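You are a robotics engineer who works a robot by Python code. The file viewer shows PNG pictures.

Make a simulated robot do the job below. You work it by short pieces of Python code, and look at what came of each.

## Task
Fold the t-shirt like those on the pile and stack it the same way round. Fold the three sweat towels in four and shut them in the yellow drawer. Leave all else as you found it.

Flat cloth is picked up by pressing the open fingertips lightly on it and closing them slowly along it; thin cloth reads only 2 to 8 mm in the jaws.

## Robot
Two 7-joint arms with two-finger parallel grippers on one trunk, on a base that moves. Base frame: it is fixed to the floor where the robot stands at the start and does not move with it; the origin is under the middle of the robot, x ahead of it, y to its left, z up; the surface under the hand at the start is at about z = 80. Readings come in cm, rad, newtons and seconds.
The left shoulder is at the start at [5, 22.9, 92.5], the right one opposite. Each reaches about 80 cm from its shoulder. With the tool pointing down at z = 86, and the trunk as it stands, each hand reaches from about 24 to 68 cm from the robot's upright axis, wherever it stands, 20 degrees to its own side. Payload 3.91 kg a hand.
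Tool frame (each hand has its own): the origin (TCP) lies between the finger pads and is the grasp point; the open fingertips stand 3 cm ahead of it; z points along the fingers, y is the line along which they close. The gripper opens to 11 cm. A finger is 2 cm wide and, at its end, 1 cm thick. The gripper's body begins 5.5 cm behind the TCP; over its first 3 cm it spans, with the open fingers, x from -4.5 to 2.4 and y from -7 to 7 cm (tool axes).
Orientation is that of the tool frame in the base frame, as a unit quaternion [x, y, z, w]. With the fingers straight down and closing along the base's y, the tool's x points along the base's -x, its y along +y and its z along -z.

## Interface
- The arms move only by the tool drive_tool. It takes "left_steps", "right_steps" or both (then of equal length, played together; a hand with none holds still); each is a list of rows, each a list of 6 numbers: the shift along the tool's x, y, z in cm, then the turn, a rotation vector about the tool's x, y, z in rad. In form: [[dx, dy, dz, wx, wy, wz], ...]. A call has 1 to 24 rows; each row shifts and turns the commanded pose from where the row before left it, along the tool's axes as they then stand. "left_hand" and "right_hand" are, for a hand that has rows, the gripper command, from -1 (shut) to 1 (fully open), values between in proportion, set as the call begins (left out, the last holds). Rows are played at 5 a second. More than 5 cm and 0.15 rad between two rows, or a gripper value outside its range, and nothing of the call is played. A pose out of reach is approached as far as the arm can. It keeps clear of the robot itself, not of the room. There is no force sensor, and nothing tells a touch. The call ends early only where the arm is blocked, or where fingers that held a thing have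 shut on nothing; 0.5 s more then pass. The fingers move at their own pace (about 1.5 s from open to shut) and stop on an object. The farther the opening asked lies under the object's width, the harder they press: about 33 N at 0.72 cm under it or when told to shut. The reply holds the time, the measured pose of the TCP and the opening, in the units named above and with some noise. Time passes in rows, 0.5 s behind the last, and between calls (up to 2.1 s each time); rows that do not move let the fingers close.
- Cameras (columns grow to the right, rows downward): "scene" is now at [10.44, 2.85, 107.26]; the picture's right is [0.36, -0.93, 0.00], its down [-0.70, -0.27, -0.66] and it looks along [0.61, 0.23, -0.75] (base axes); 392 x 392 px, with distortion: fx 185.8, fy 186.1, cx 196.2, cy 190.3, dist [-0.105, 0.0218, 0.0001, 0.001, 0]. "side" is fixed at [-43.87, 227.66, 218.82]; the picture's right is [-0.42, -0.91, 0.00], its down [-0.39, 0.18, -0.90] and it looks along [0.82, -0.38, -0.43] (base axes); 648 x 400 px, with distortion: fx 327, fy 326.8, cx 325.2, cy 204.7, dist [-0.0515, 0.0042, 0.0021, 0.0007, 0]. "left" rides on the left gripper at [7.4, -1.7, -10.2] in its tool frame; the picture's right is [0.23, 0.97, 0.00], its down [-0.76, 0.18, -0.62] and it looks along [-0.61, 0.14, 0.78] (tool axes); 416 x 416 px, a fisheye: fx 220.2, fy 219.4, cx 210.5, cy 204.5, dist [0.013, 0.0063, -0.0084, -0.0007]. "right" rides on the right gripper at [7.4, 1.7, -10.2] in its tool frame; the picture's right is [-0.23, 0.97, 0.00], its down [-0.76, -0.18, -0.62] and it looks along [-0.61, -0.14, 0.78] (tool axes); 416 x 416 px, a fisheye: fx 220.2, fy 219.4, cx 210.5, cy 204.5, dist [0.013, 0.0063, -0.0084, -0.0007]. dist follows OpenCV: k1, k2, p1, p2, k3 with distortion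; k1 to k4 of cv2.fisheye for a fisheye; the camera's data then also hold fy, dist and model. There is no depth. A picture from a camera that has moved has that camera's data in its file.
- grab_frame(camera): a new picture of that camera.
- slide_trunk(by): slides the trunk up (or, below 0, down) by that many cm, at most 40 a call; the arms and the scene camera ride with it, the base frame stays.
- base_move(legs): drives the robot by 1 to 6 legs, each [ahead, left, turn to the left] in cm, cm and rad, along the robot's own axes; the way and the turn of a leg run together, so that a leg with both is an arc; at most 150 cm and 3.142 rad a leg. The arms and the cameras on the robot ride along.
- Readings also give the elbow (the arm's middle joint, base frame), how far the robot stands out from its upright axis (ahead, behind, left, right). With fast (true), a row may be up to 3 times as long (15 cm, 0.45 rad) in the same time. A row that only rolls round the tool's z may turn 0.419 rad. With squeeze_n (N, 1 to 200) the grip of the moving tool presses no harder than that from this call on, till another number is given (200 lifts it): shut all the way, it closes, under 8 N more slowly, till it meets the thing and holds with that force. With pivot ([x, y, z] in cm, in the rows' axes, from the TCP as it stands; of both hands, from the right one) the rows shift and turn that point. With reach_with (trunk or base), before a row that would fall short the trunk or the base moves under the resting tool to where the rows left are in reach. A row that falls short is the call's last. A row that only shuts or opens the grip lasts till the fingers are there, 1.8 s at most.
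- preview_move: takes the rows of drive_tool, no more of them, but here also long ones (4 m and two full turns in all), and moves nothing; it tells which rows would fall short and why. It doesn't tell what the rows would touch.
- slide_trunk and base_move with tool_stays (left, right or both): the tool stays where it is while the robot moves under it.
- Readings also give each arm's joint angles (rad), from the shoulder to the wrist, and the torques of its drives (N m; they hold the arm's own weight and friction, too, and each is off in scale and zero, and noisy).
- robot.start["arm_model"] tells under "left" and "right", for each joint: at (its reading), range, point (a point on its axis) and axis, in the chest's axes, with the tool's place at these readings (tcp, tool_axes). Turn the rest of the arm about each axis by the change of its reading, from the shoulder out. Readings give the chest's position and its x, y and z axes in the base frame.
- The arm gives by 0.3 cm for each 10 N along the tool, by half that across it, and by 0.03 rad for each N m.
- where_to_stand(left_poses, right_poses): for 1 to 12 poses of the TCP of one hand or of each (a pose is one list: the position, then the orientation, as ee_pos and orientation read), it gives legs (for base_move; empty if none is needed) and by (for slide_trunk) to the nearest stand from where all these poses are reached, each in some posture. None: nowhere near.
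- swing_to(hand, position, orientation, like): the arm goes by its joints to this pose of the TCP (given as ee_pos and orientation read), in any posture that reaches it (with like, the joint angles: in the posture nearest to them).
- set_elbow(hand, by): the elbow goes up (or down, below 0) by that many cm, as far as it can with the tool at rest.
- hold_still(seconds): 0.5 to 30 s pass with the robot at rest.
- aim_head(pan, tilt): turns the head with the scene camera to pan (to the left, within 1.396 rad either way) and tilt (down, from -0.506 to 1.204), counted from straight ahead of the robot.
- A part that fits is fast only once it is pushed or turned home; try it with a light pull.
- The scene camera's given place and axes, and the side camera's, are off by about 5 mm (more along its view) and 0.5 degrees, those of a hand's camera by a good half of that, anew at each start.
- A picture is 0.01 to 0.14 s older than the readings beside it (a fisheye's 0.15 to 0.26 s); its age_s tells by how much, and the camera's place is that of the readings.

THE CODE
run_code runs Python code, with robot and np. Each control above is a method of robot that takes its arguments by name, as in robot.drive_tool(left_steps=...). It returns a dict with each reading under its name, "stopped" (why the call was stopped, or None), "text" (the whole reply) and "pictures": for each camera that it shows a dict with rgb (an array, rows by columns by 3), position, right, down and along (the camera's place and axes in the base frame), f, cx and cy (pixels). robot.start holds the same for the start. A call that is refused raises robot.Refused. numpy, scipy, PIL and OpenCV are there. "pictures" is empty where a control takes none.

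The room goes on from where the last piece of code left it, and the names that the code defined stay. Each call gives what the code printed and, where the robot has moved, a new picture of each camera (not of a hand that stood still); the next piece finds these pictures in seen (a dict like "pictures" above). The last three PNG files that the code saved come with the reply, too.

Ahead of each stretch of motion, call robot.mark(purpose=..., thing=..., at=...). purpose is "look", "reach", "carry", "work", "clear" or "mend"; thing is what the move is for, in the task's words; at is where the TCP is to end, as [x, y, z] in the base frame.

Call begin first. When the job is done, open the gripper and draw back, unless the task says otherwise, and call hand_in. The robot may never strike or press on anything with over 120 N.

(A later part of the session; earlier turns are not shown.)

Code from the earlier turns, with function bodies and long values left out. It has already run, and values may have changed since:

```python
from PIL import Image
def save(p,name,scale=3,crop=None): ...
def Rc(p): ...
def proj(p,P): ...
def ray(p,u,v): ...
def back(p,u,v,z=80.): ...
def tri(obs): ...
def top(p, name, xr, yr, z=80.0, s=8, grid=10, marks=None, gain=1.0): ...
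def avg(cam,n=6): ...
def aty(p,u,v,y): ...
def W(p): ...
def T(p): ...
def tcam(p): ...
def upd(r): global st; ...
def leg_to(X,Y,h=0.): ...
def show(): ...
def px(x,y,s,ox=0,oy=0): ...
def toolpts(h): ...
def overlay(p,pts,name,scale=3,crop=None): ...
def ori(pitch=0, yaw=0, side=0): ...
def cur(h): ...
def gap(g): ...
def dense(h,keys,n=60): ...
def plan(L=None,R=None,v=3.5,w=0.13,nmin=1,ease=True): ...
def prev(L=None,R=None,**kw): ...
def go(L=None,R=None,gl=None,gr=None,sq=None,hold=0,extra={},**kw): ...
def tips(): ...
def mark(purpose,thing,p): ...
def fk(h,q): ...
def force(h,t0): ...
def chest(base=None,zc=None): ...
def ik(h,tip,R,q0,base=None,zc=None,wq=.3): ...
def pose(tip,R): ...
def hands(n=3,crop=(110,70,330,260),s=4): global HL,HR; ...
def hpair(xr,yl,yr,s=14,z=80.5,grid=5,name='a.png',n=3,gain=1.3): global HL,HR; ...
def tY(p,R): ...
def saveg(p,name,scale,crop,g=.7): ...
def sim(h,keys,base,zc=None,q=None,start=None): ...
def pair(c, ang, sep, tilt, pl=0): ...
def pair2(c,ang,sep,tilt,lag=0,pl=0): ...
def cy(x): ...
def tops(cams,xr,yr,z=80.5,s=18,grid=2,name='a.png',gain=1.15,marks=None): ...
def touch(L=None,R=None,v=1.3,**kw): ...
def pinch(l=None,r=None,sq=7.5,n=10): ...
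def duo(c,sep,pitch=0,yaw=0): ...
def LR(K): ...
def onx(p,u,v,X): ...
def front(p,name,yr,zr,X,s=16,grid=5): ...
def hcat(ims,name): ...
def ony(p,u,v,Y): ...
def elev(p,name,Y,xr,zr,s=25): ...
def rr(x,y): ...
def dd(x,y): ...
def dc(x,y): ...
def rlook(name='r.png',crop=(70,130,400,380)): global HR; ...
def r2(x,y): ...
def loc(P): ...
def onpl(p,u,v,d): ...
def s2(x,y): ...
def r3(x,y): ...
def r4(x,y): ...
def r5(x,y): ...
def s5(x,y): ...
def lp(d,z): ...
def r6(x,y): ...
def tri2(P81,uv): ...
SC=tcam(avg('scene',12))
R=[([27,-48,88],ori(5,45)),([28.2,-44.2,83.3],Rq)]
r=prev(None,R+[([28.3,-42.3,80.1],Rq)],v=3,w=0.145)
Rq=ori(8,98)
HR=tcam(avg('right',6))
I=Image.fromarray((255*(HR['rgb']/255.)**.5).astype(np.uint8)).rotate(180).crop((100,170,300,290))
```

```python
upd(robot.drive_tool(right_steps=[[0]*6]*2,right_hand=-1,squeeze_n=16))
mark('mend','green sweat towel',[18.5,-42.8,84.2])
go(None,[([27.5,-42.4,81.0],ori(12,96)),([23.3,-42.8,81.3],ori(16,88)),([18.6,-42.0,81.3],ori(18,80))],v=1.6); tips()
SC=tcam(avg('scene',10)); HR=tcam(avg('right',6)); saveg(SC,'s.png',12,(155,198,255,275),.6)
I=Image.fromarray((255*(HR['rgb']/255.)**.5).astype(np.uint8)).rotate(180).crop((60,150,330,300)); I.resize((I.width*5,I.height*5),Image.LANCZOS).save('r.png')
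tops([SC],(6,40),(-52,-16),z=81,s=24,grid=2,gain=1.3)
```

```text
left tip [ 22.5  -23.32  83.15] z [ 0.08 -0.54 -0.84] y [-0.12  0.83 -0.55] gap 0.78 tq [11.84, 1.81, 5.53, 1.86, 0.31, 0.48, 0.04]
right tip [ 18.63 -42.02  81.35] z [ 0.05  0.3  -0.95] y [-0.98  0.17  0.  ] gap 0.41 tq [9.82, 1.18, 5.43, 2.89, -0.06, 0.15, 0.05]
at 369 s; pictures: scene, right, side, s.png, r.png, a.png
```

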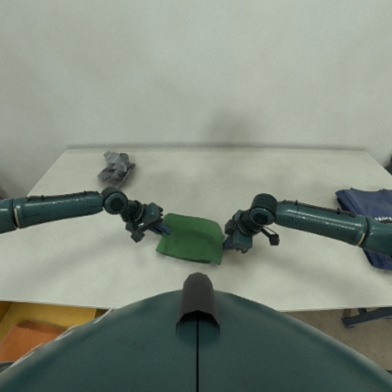

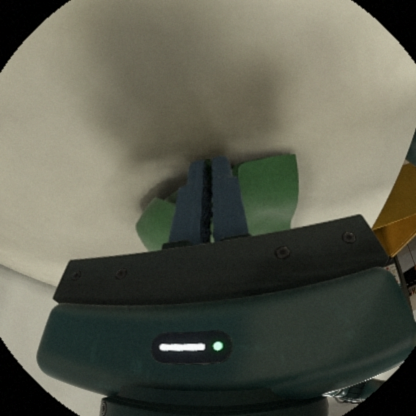

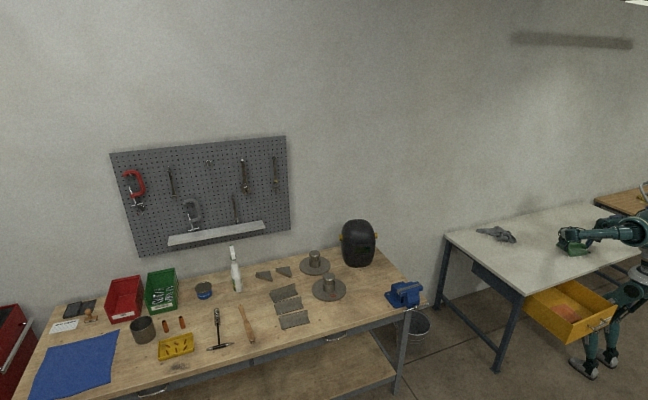

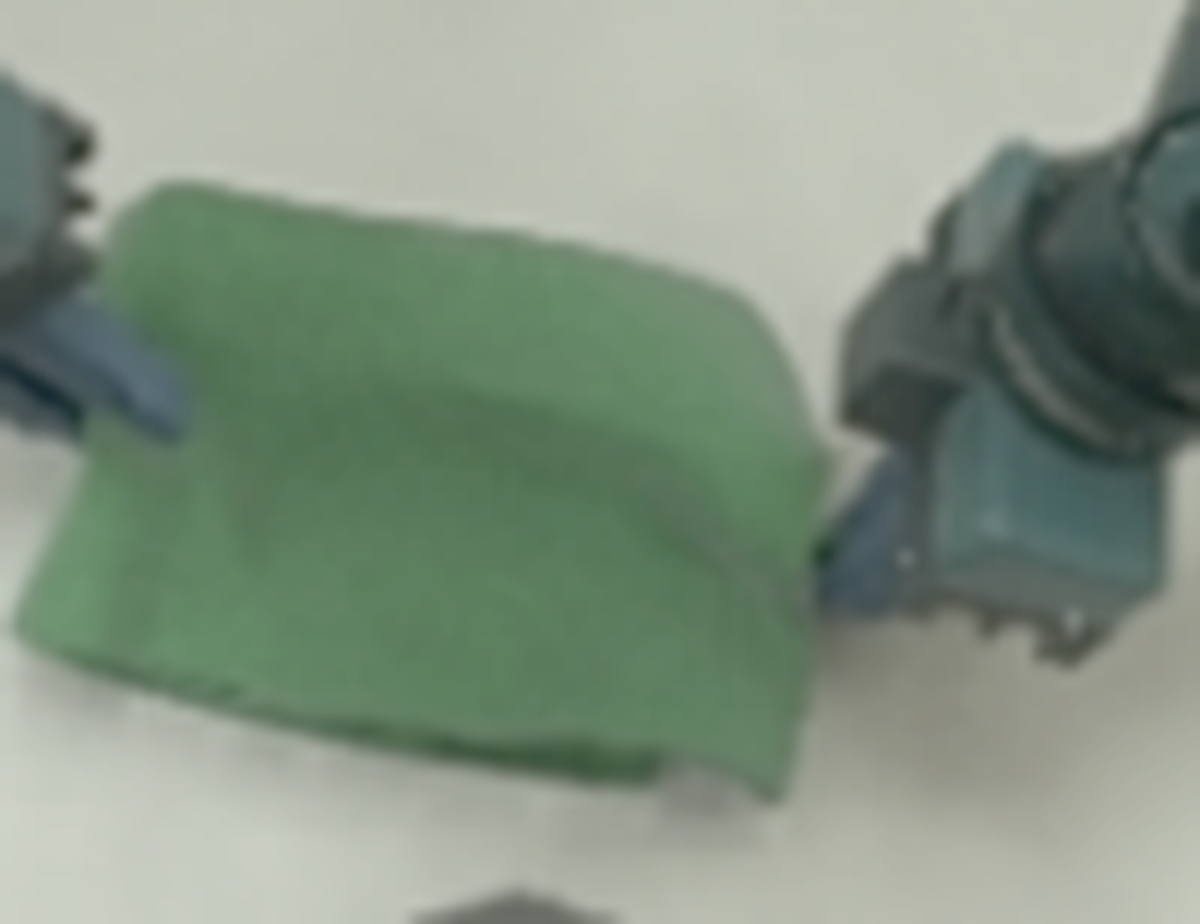

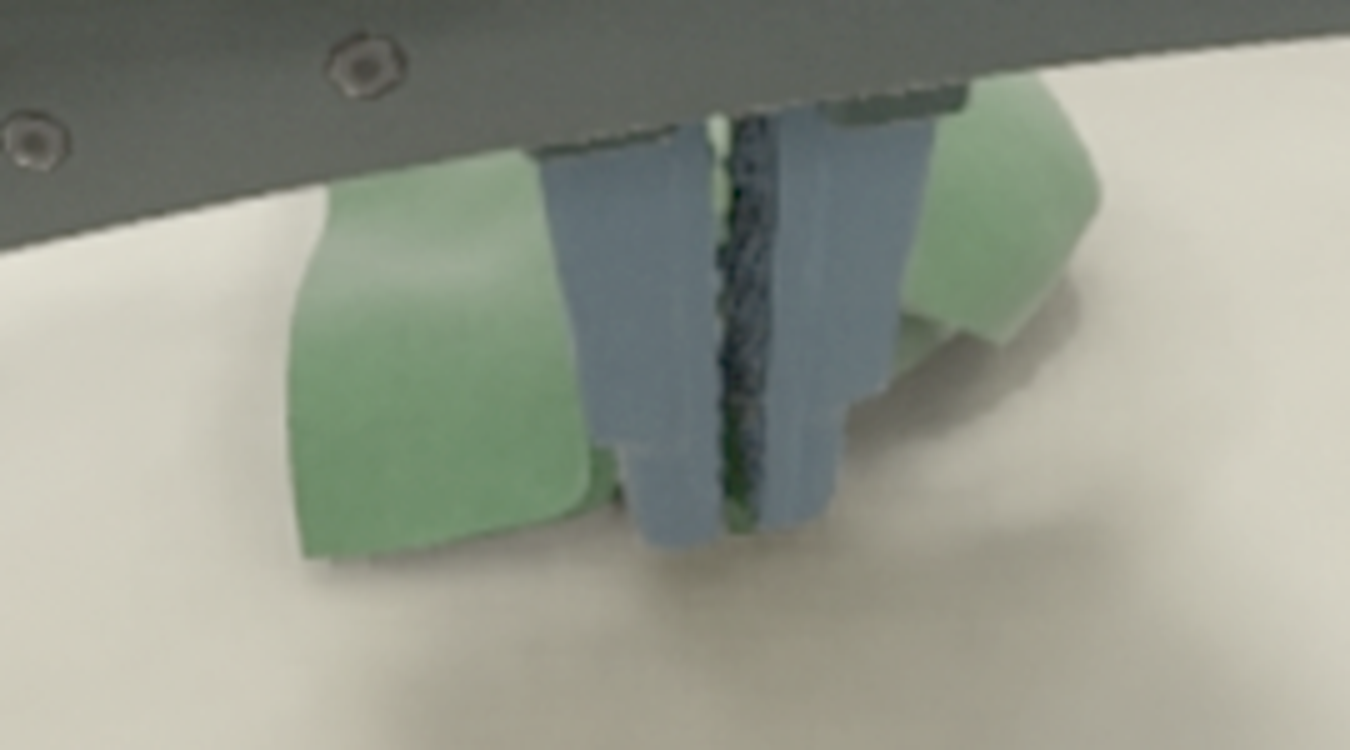

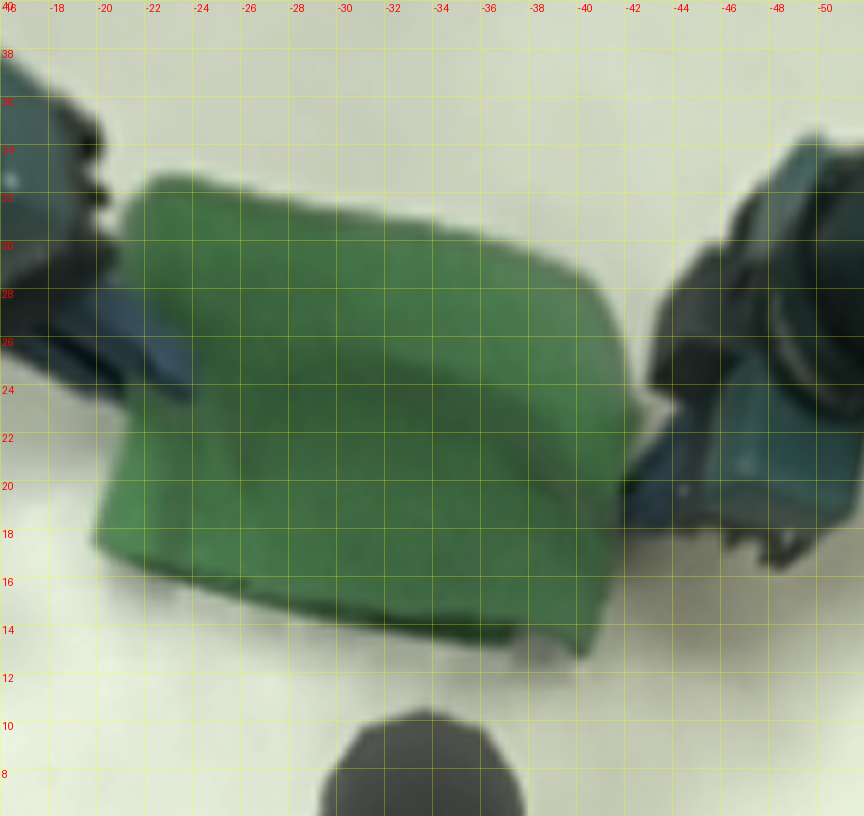

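```python
R=[([18,-41.2,86],ori(18,76)),([13.2,-39.2,86],ori(18,64)),([12.6,-39.3,82],ori(18,62))]
r=prev(None,R,v=2)
if 'every row' in r['text']:
    mark('mend','green sweat towel',[12.2,-40,85])
    go(None,R,v=2); tips()
    SC=tcam(avg('scene',10)); HR=tcam(avg('right',6)); saveg(SC,'s.png',12,(150,198,250,285),.6)
    I=Image.fromarray((255*(HR['rgb']/255.)**.5).astype(np.uint8)).rotate(180).crop((60,150,330,300)); I.resize((I.width*5,I.height*5),Image.LANCZOS).save('r.png')
    HL=tcam(avg('left',6)); tops([SC,HL],(2,38),(-48,-14),z=81,s=22,grid=2,gain=1.3)
```

```text
9 rows; every row is in reach
left tip [ 22.5  -23.32  83.16] z [ 0.08 -0.54 -0.84] y [-0.12  0.83 -0.55] gap 0.78 tq [11.51, 1.86, 5.66, 1.81, 0.33, 0.51, 0.02]
right tip [ 12.58 -39.31  82.  ] z [ 0.14  0.27 -0.95] y [-0.88  0.47 -0.  ] gap 0.41 tq [7.82, 0.84, 4.27, 2.83, -0.16, 0.21, 0.04]
at 371 s; pictures: scene, right, side, s.png, r.png, a.png
```

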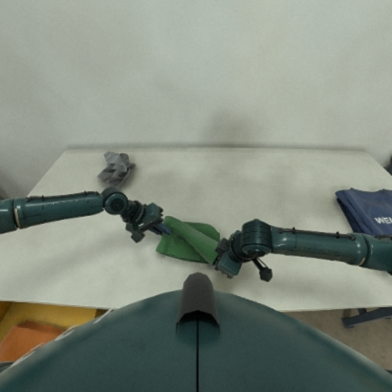

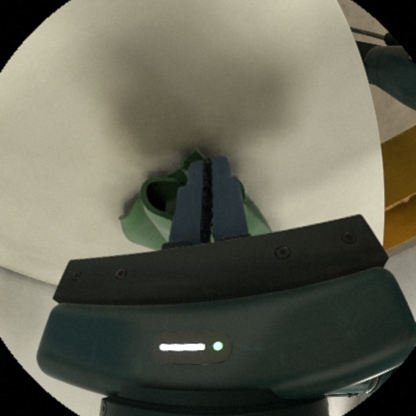

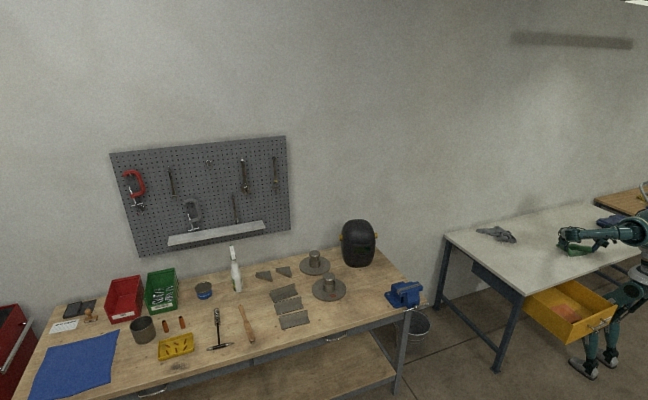

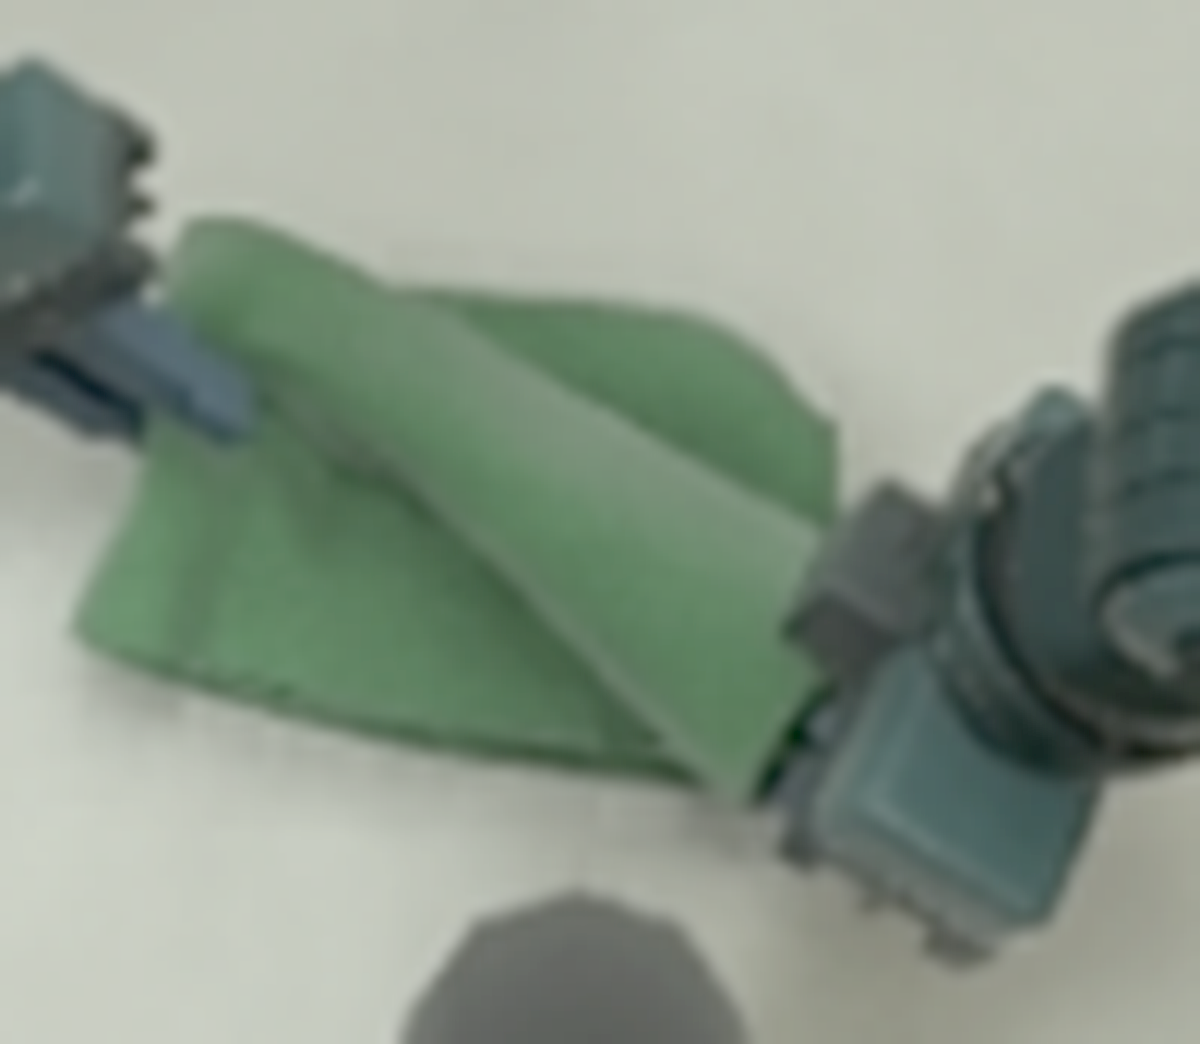

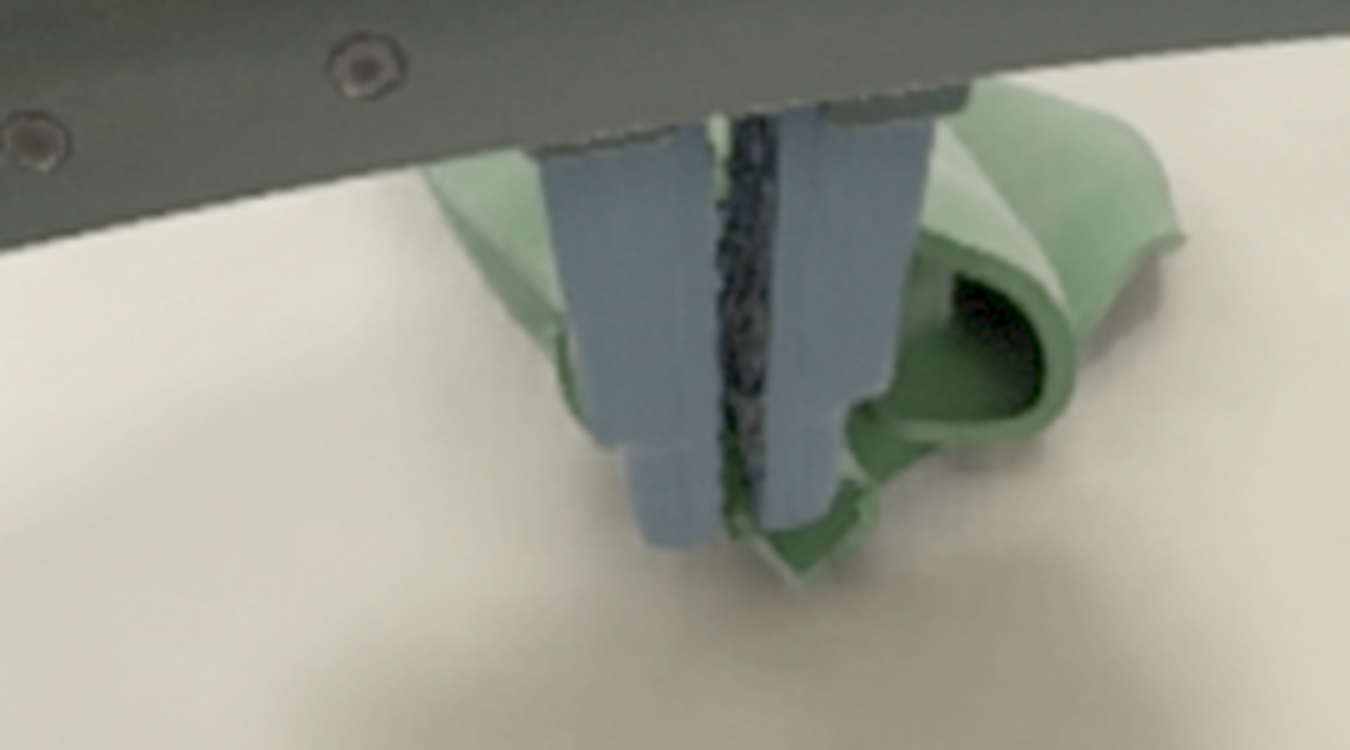

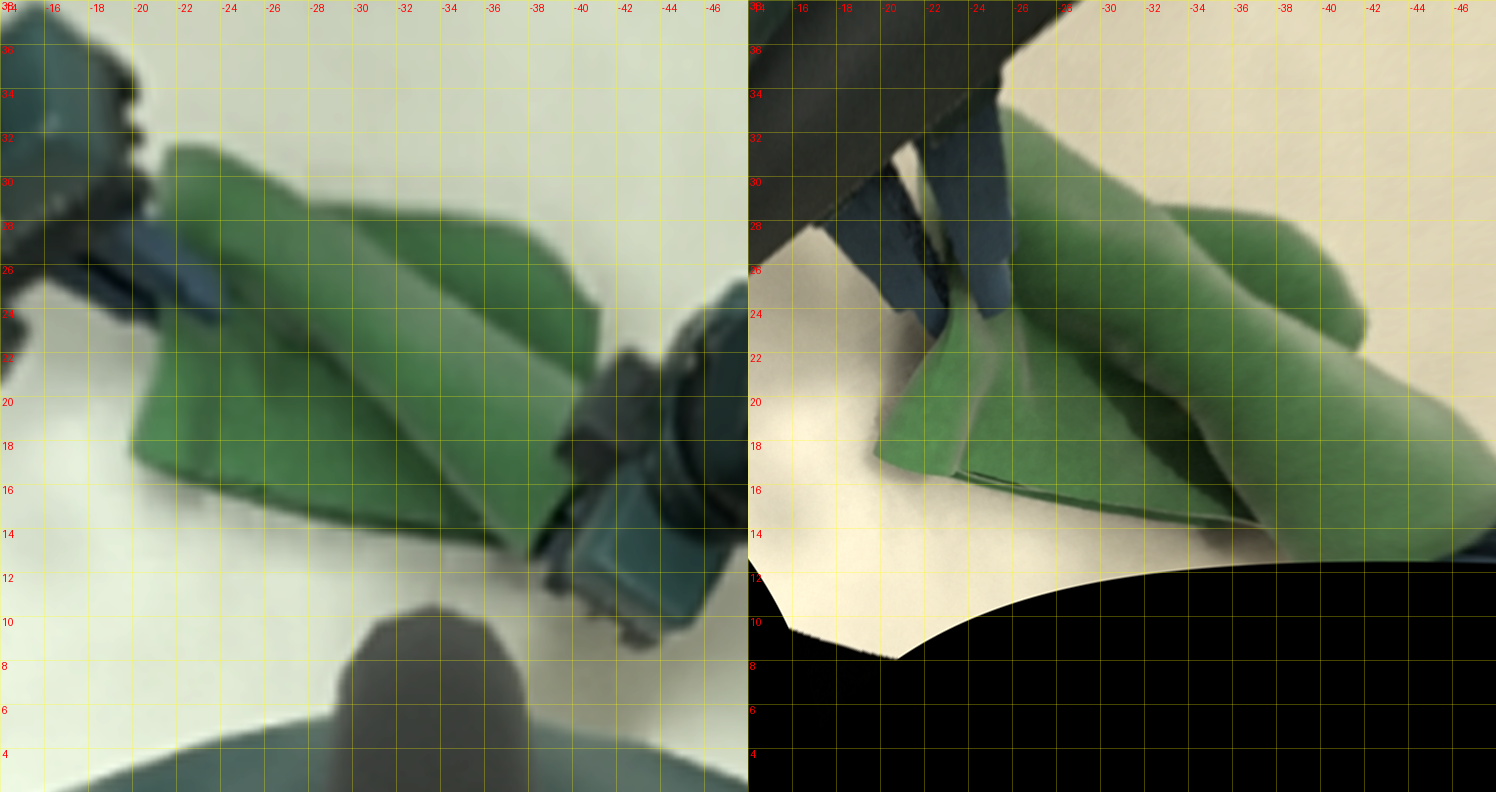

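```python
upd(robot.drive_tool(right_steps=[[0]*6],right_hand=-1,squeeze_n=25))
mark('mend','green sweat towel',[22,-20,87])
go([([22.5,-22.5,83.6],None)],None,gl=4,nmin=3,ease=False)
L=[([22,-18,88],ori(0,6,-25)),([22,-12,94],ori(0,0,-10)),([20,-8,98],ori(10,-10,0))]
R=[([14,-39,92],ori(22,60)),([20,-38,112],ori(40,52)),([25,-38,135],ori(62,45))]
r=prev(L,R,v=4)
sim('right',[(np.array(a,float),b) for a,b in R],(-21.6,-33.3,0))
if 'every row' in r['text']:
    mark('mend','green sweat towel',[23,-40,136.4])
    go(L,R,v=4,hold=3); tips()
    SC=tcam(avg('scene',8)); saveg(SC,'s.png',4,(120,20,320,270),.6)
```

```text
15 rows; every row is in reach
  right [ 14. -39.  92.] [ 1.01  0.73 -1.34  2.25  1.   -1.34  0.4 ] 0.0 0.0 elb [  4. -76. 109.]
  right [ 20. -38. 112.] [ 1.29  0.75 -1.    2.26  1.3  -1.38  0.52] 0.0 0.0 elb [  7. -76. 117.]
  right [ 25. -38. 135.] [ 1.63  0.65 -0.78  1.99  1.38 -1.39  0.56] 0.0 0.0 elb [  9. -74. 125.]
left tip [20.12 -7.98 97.97] z [ 0.17 -0.03 -0.98] y [ 0.17  0.98 -0.  ] gap 3.98 tq [9.28, -0.54, 5.3, -0.16, -0.03, 0.11, 0.02]
right tip [ 25.06 -38.07 135.03] z [ 0.62  0.63 -0.47] y [-0.71  0.71  0.  ] gap 0.37 tq [10.78, 0.24, 5.34, -1.47, -0.56, 0.76, -0.02]
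at 378 s; pictures: scene, right, left, side, s.png
```

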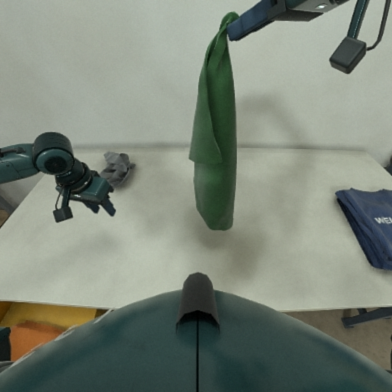

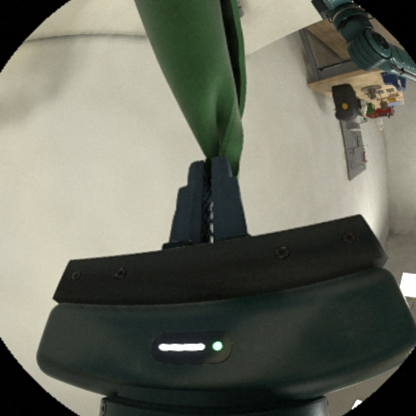

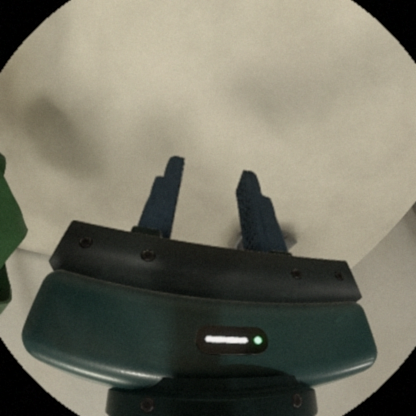

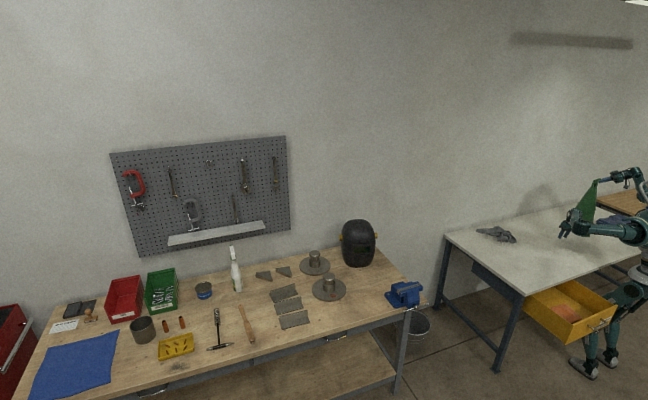

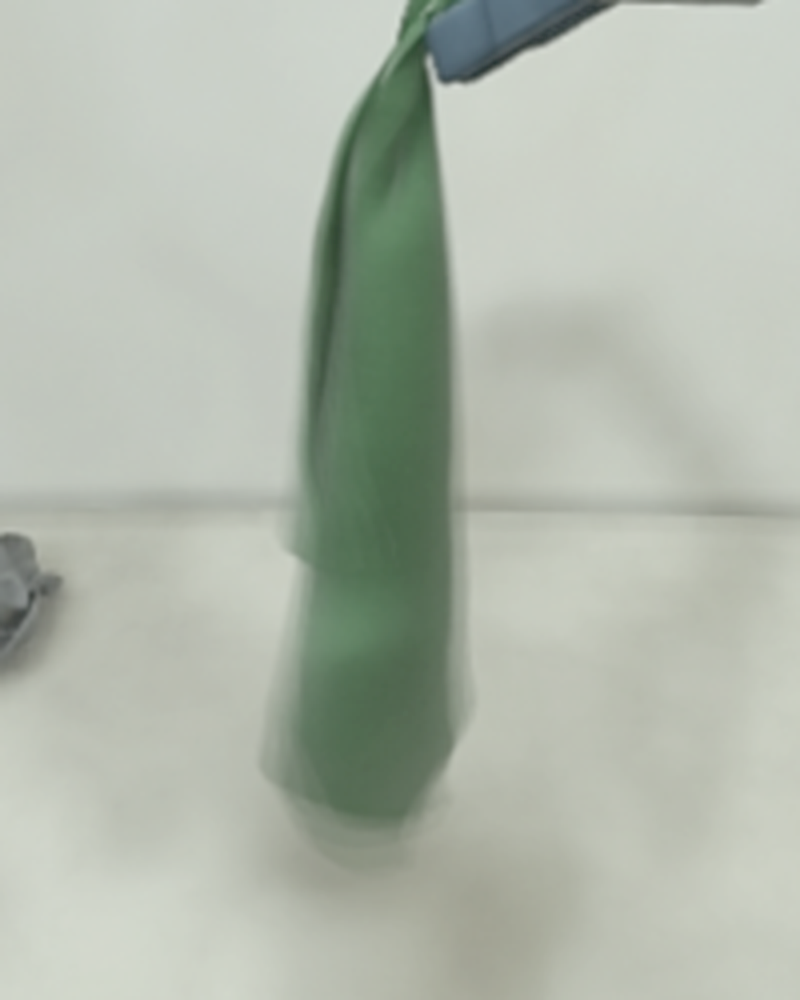

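```python
SC=tcam(avg('scene',8)); SC=tcam(avg('scene',8)); saveg(SC,'s.png',5,(160,0,280,250),.55)
SD=tcam(avg('side',14)); saveg(SD,'d.png',12,(555,170,625,250),.6)
HR=tcam(avg('right',5)); HL=tcam(avg('left',5))
I=Image.new('RGB',(832,416)); I.paste(Image.fromarray(HL['rgb']),(0,0)); I.paste(Image.fromarray(HR['rgb']),(416,0)); Image.fromarray((255*(np.asarray(I)/255.)**.55).astype(np.uint8)).resize((1664,832),Image.LANCZOS).save('hands.png')
```

```text
at 385 s; pictures: s.png, d.png, hands.png
```

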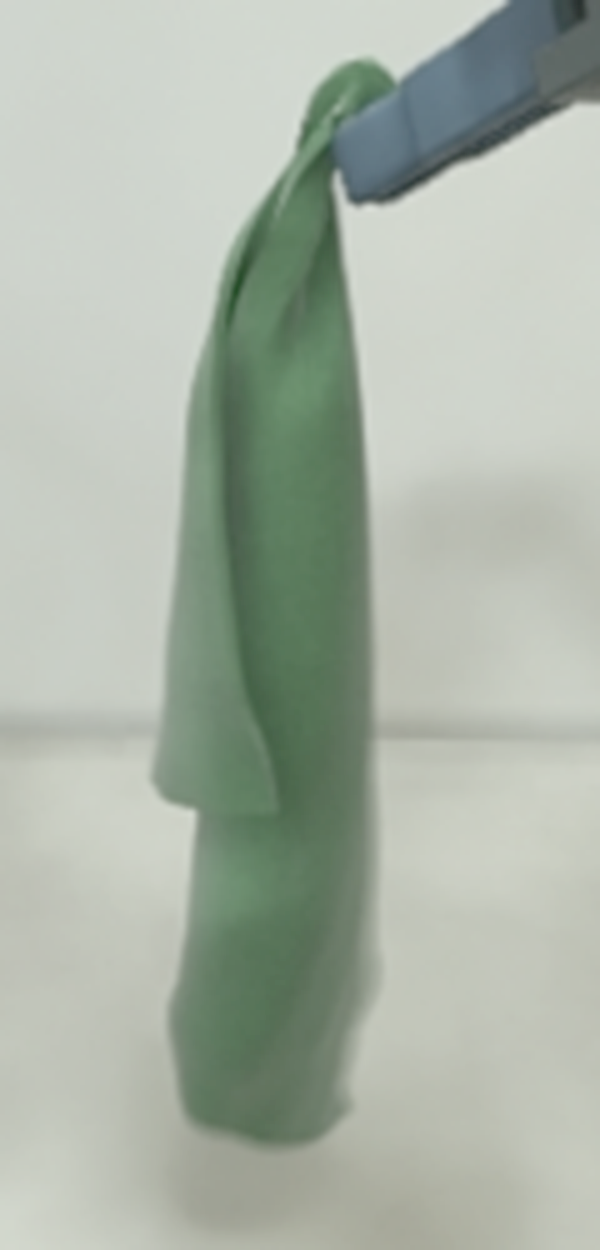

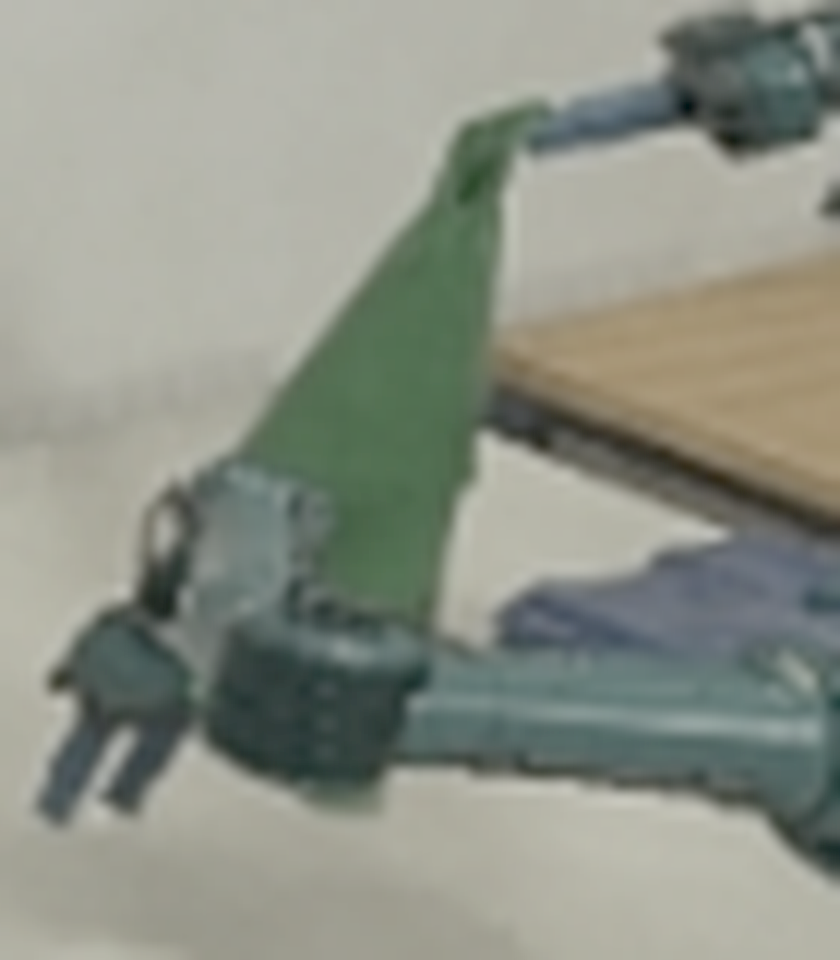

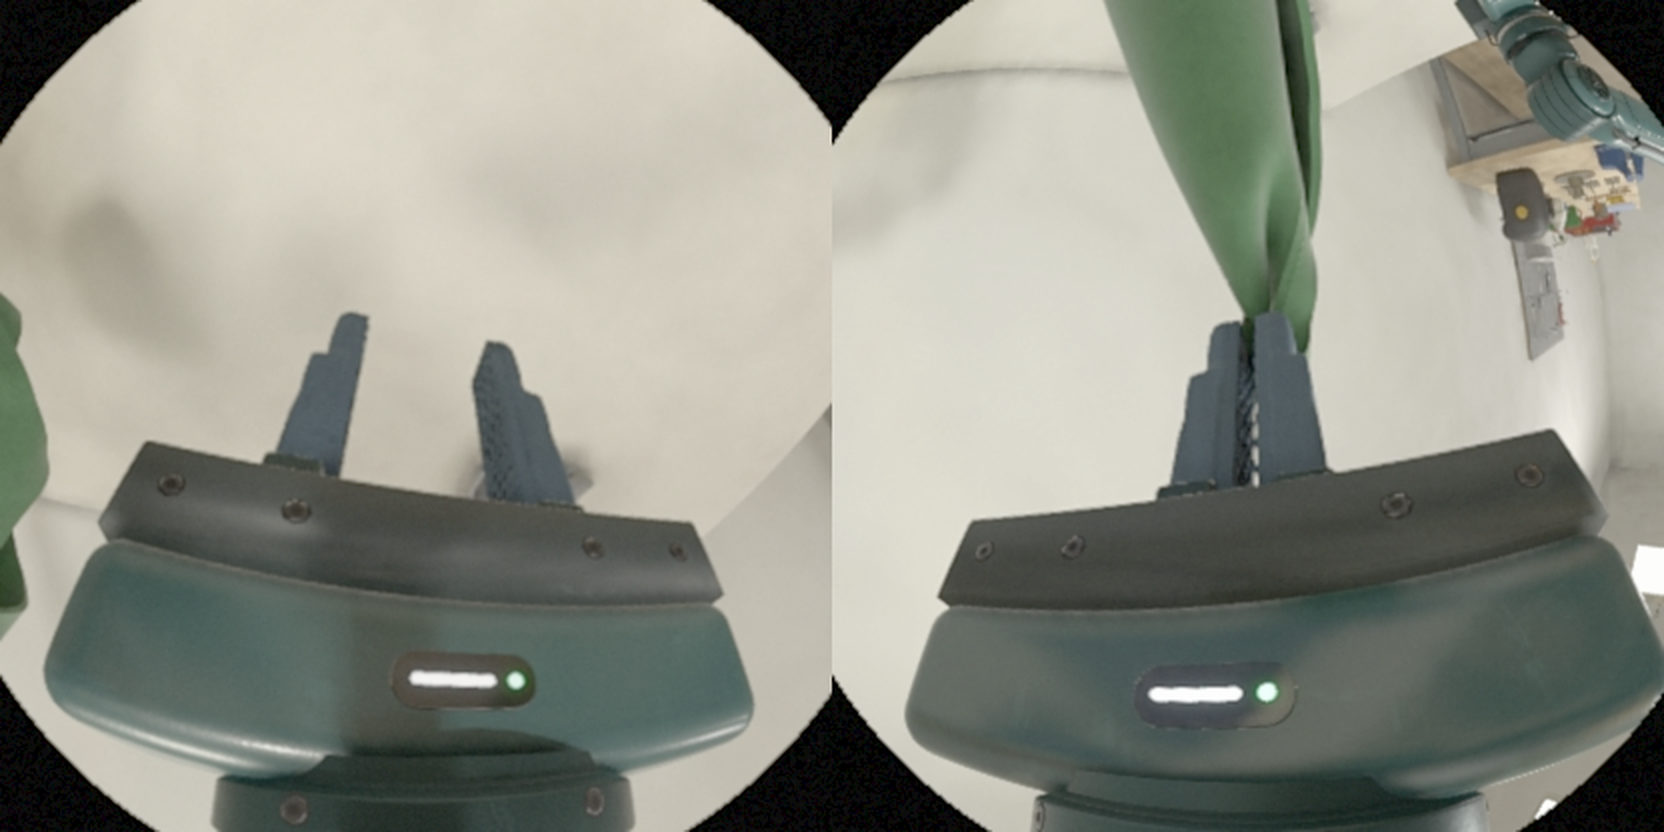

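```python
L=[([24,-12,98.5],ori(40,-45)),([28,-20,98],ori(70,-80))]
r=prev(L,None,v=4,w=0.145)
sim('left',[(np.array(a,float),b) for a,b in L],(-21.6,-33.3,0))
def llook(name='l.png',crop=(70,130,350,400),s=4,n=8):
    global HL
    HL=tcam(avg('left',n))
    I=Image.fromarray((255*(HL['rgb']/255.)**.55).astype(np.uint8)).rotate(180).crop(crop); I.resize((I.width*s,I.height*s),Image.LANCZOS).save(name)
if 'every row' in r['text']:
    mark('mend','green sweat towel',[27.5,-17.2,99])
    go(L,None,v=4,w=0.145,gl=5); tips(); llook()
    SD=tcam(avg('side',14)); saveg(SD,'d.png',12,(550,170,620,255),.6)
```

```text
13 rows; every row is in reach
  left [ 24. -12.  98.] [ 1.51  1.31 -1.75  2.15  1.35 -0.69  0.12] 0.0 0.0 elb [ -7.  19. 121.]
  left [ 28. -20.  98.] [ 0.79  0.96 -1.01  1.59  2.35 -0.87 -1.4 ] 0.0 0.0 elb [ -2.  14. 109.]
left tip [ 27.94 -20.01  98.03] z [ 0.16 -0.92 -0.34] y [0.99 0.17 0.  ] gap 4.99 tq [11.52, 4.39, 5.77, 2.1, 0.63, 0.06, 0.06]
right tip [ 25.07 -38.08 134.97] z [ 0.62  0.63 -0.47] y [-0.71  0.71  0.  ] gap 0.37 tq [11.48, 0.52, 4.9, -2.0, -0.56, 0.76, -0.03]
at 389 s; pictures: scene, left, side, l.png, d.png
```

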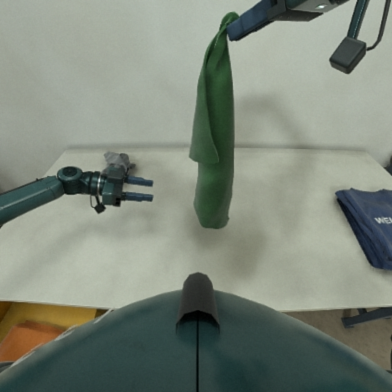

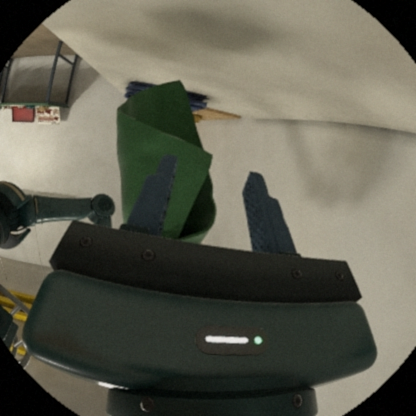

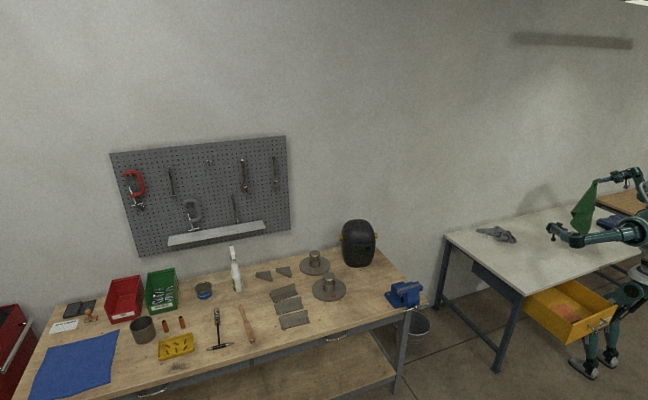

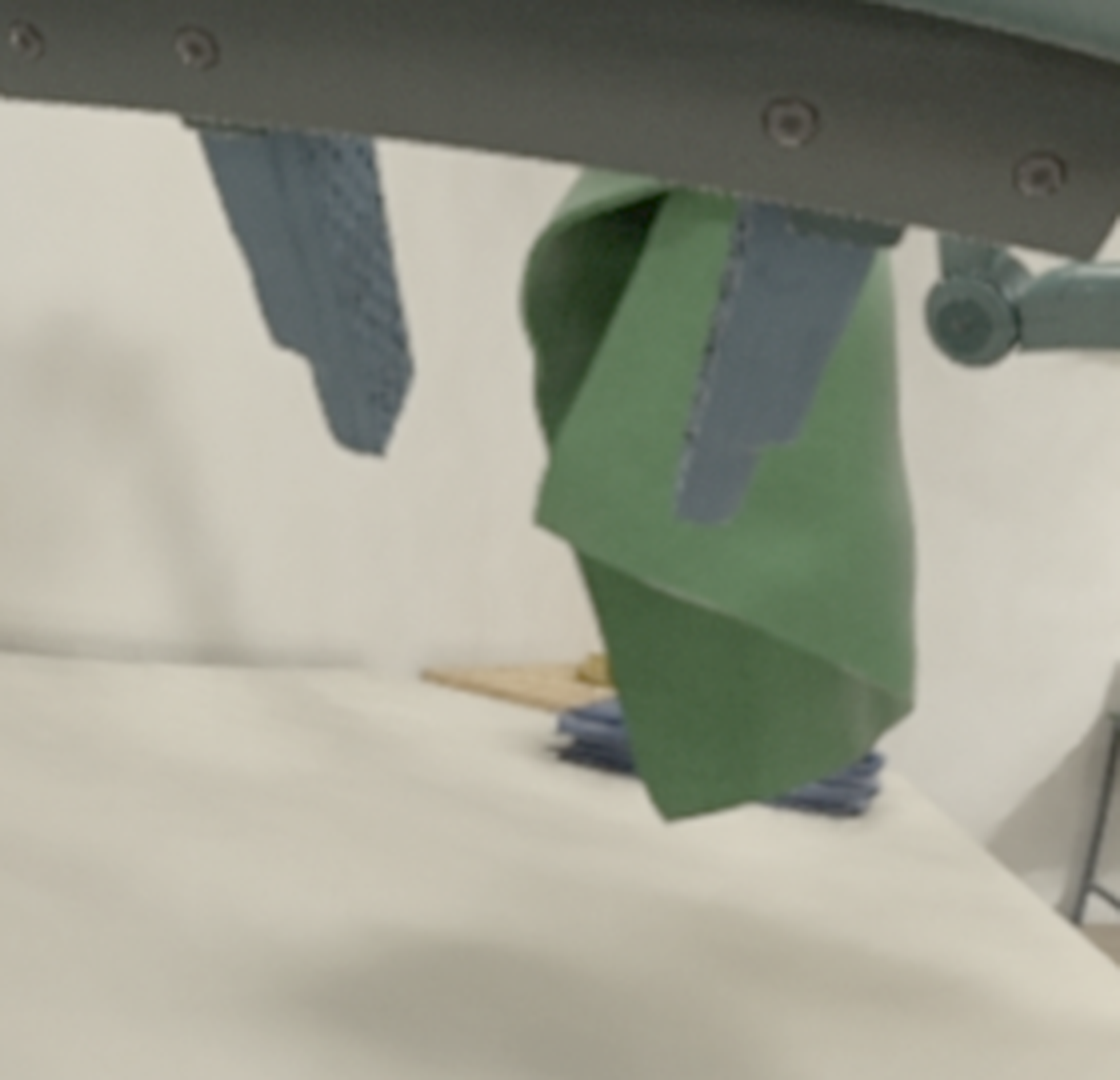

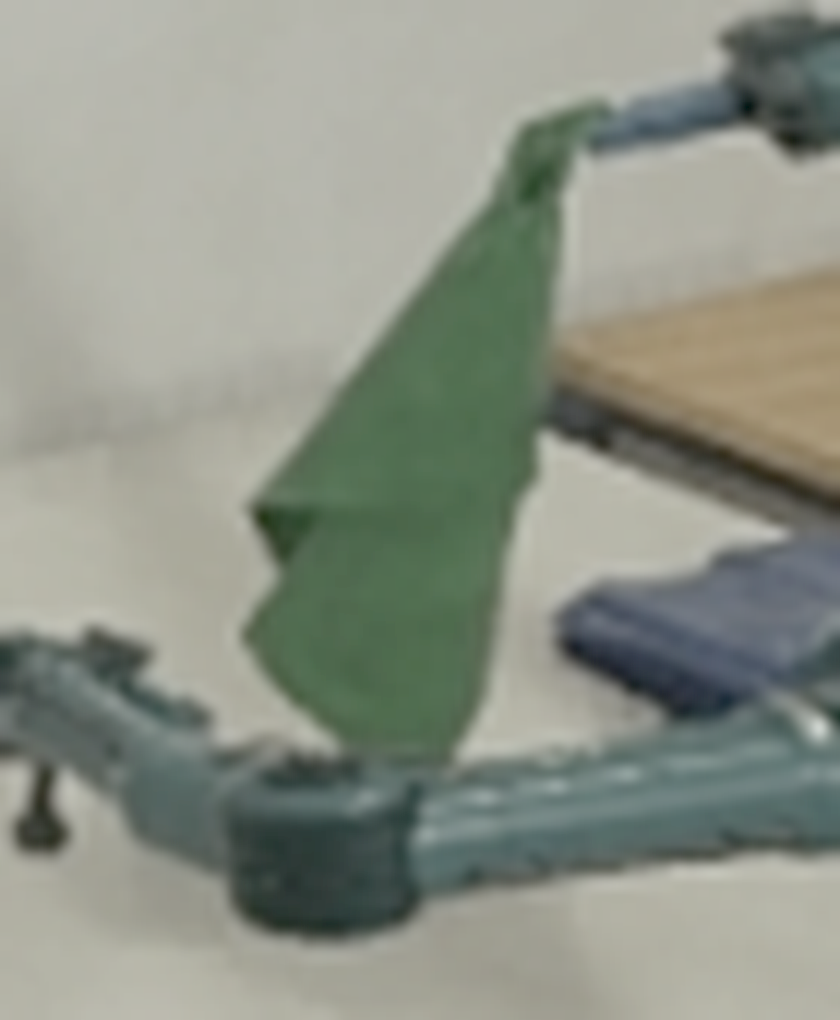

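```python
def l1(x,y,c=(70,130),s=4): return (416-(c[0]+x/s)-.5,416-(c[1]+y/s)-.5)
def d1(x,y): return (550+x/12-.5,170+y/12-.5)
off=np.array(d1(590,143))-proj(SD,cur('right')[0]); print(off)
X,e=tri([(HL,*l1(537,522)),(SD,*(np.array(d1(245,635))-off))]); print('corner',X,e,np.linalg.norm(X-cur('right')[0]))
for Y in (-32,-34,-36,-38,-40):
    P=ony(HL,*l1(537,522),Y); print(Y,P.round(1),proj(SC,P).round(1),(proj(SD,P)+off-np.array(d1(245,635))).round(1),'| low',ony(HL,*l1(668,820),Y).round(1),'| fold',ony(HL,*l1(912,708),Y).round(1))
SC=tcam(avg('scene',8)); saveg(SC,'s.png',9,(160,130,260,240),.55)
```

```text
[ 1.03589921 -0.88430542]
corner [ 31.86979366 -33.92055671  98.35013045] [array([1.5, 1. ]), array([0.3, 0.2])] 37.4770568218778
-32 [ 31.1 -32.   98.1] [192.1 183. ] [-0.5  1.4] | low [ 25.3 -32.   89.9] | fold [ 19.  -32.   94.4]
-34 [ 31.7 -34.   98.3] [198.6 181.3] [0.6 0.4] | low [ 25.4 -34.   89.5] | fold [ 18.6 -34.   94.3]
-36 [ 32.2 -36.   98.4] [205.1 179.6] [ 1.6 -0.5] | low [ 25.5 -36.   89. ] | fold [ 18.2 -36.   94.2]
-38 [ 32.8 -38.   98.6] [211.5 178. ] [ 2.7 -1.5] | low [ 25.7 -38.   88.6] | fold [ 17.9 -38.   94.1]
-40 [ 33.3 -40.   98.8] [217.8 176.4] [ 3.7 -2.5] | low [ 25.8 -40.   88.2] | fold [ 17.5 -40.   94. ]
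at 389 s; pictures: s.png
```

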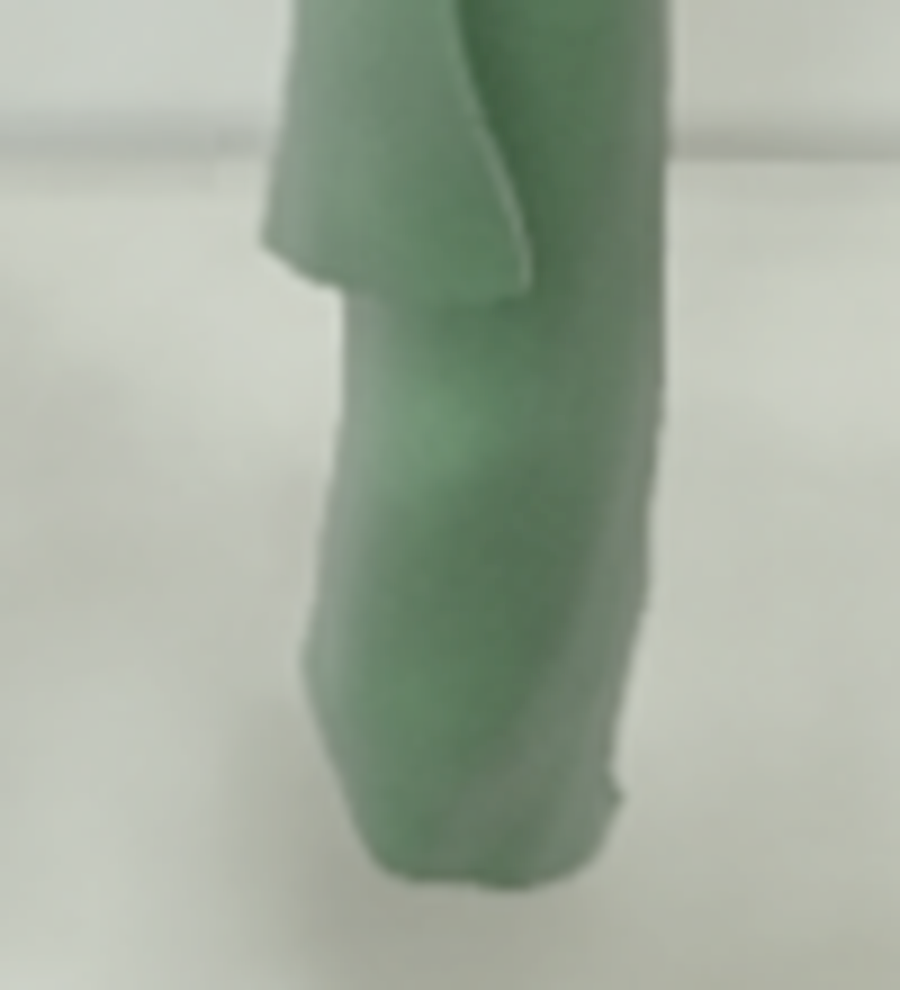

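```python
R=[([23,-37,134.5],ori(52,102))]
L=[([27.3,-19,97.5],ori(78,-102))]
r=prev(L,R,v=2,w=0.1)
sim('right',[(np.array(a,float),b) for a,b in R],(-21.6,-33.3,0));sim('left',[(np.array(a,float),b) for a,b in L],(-21.6,-33.3,0))
if 'every row' in r['text']:
    mark('mend','green sweat towel',[28,-16,98])
    go(L,R,v=2,w=0.1,hold=3); tips(); _=avg('scene',10); llook(n=6)
    SC=tcam(avg('scene',6)); saveg(SC,'s.png',7,(120,120,260,250),.55)
```

```text
12 rows; every row is in reach
  right [ 23. -37. 134.] [ 1.56  0.33 -0.54  1.33  1.94 -1.84 -0.5 ] 0.0 0.0 elb [ 13. -65. 124.]
  left [ 27. -19.  98.] [ 1.02  0.77 -1.28  1.12  2.66 -1.4  -1.8 ] 0.0 0.0 elb [  4.  10. 110.]
left tip [ 27.26 -18.96  97.45] z [-0.21 -0.96 -0.21] y [ 0.98 -0.21  0.  ] gap 4.99 tq [13.21, 4.35, 4.63, 2.74, 1.06, -0.06, 0.01]
right tip [ 22.98 -36.98 134.55] z [-0.16  0.77 -0.62] y [-0.98 -0.21 -0.  ] gap 0.35 tq [13.83, 0.85, 4.08, 1.22, 0.45, 0.7, 0.02]
at 395 s; pictures: scene, right, left, side, l.png, s.png
```

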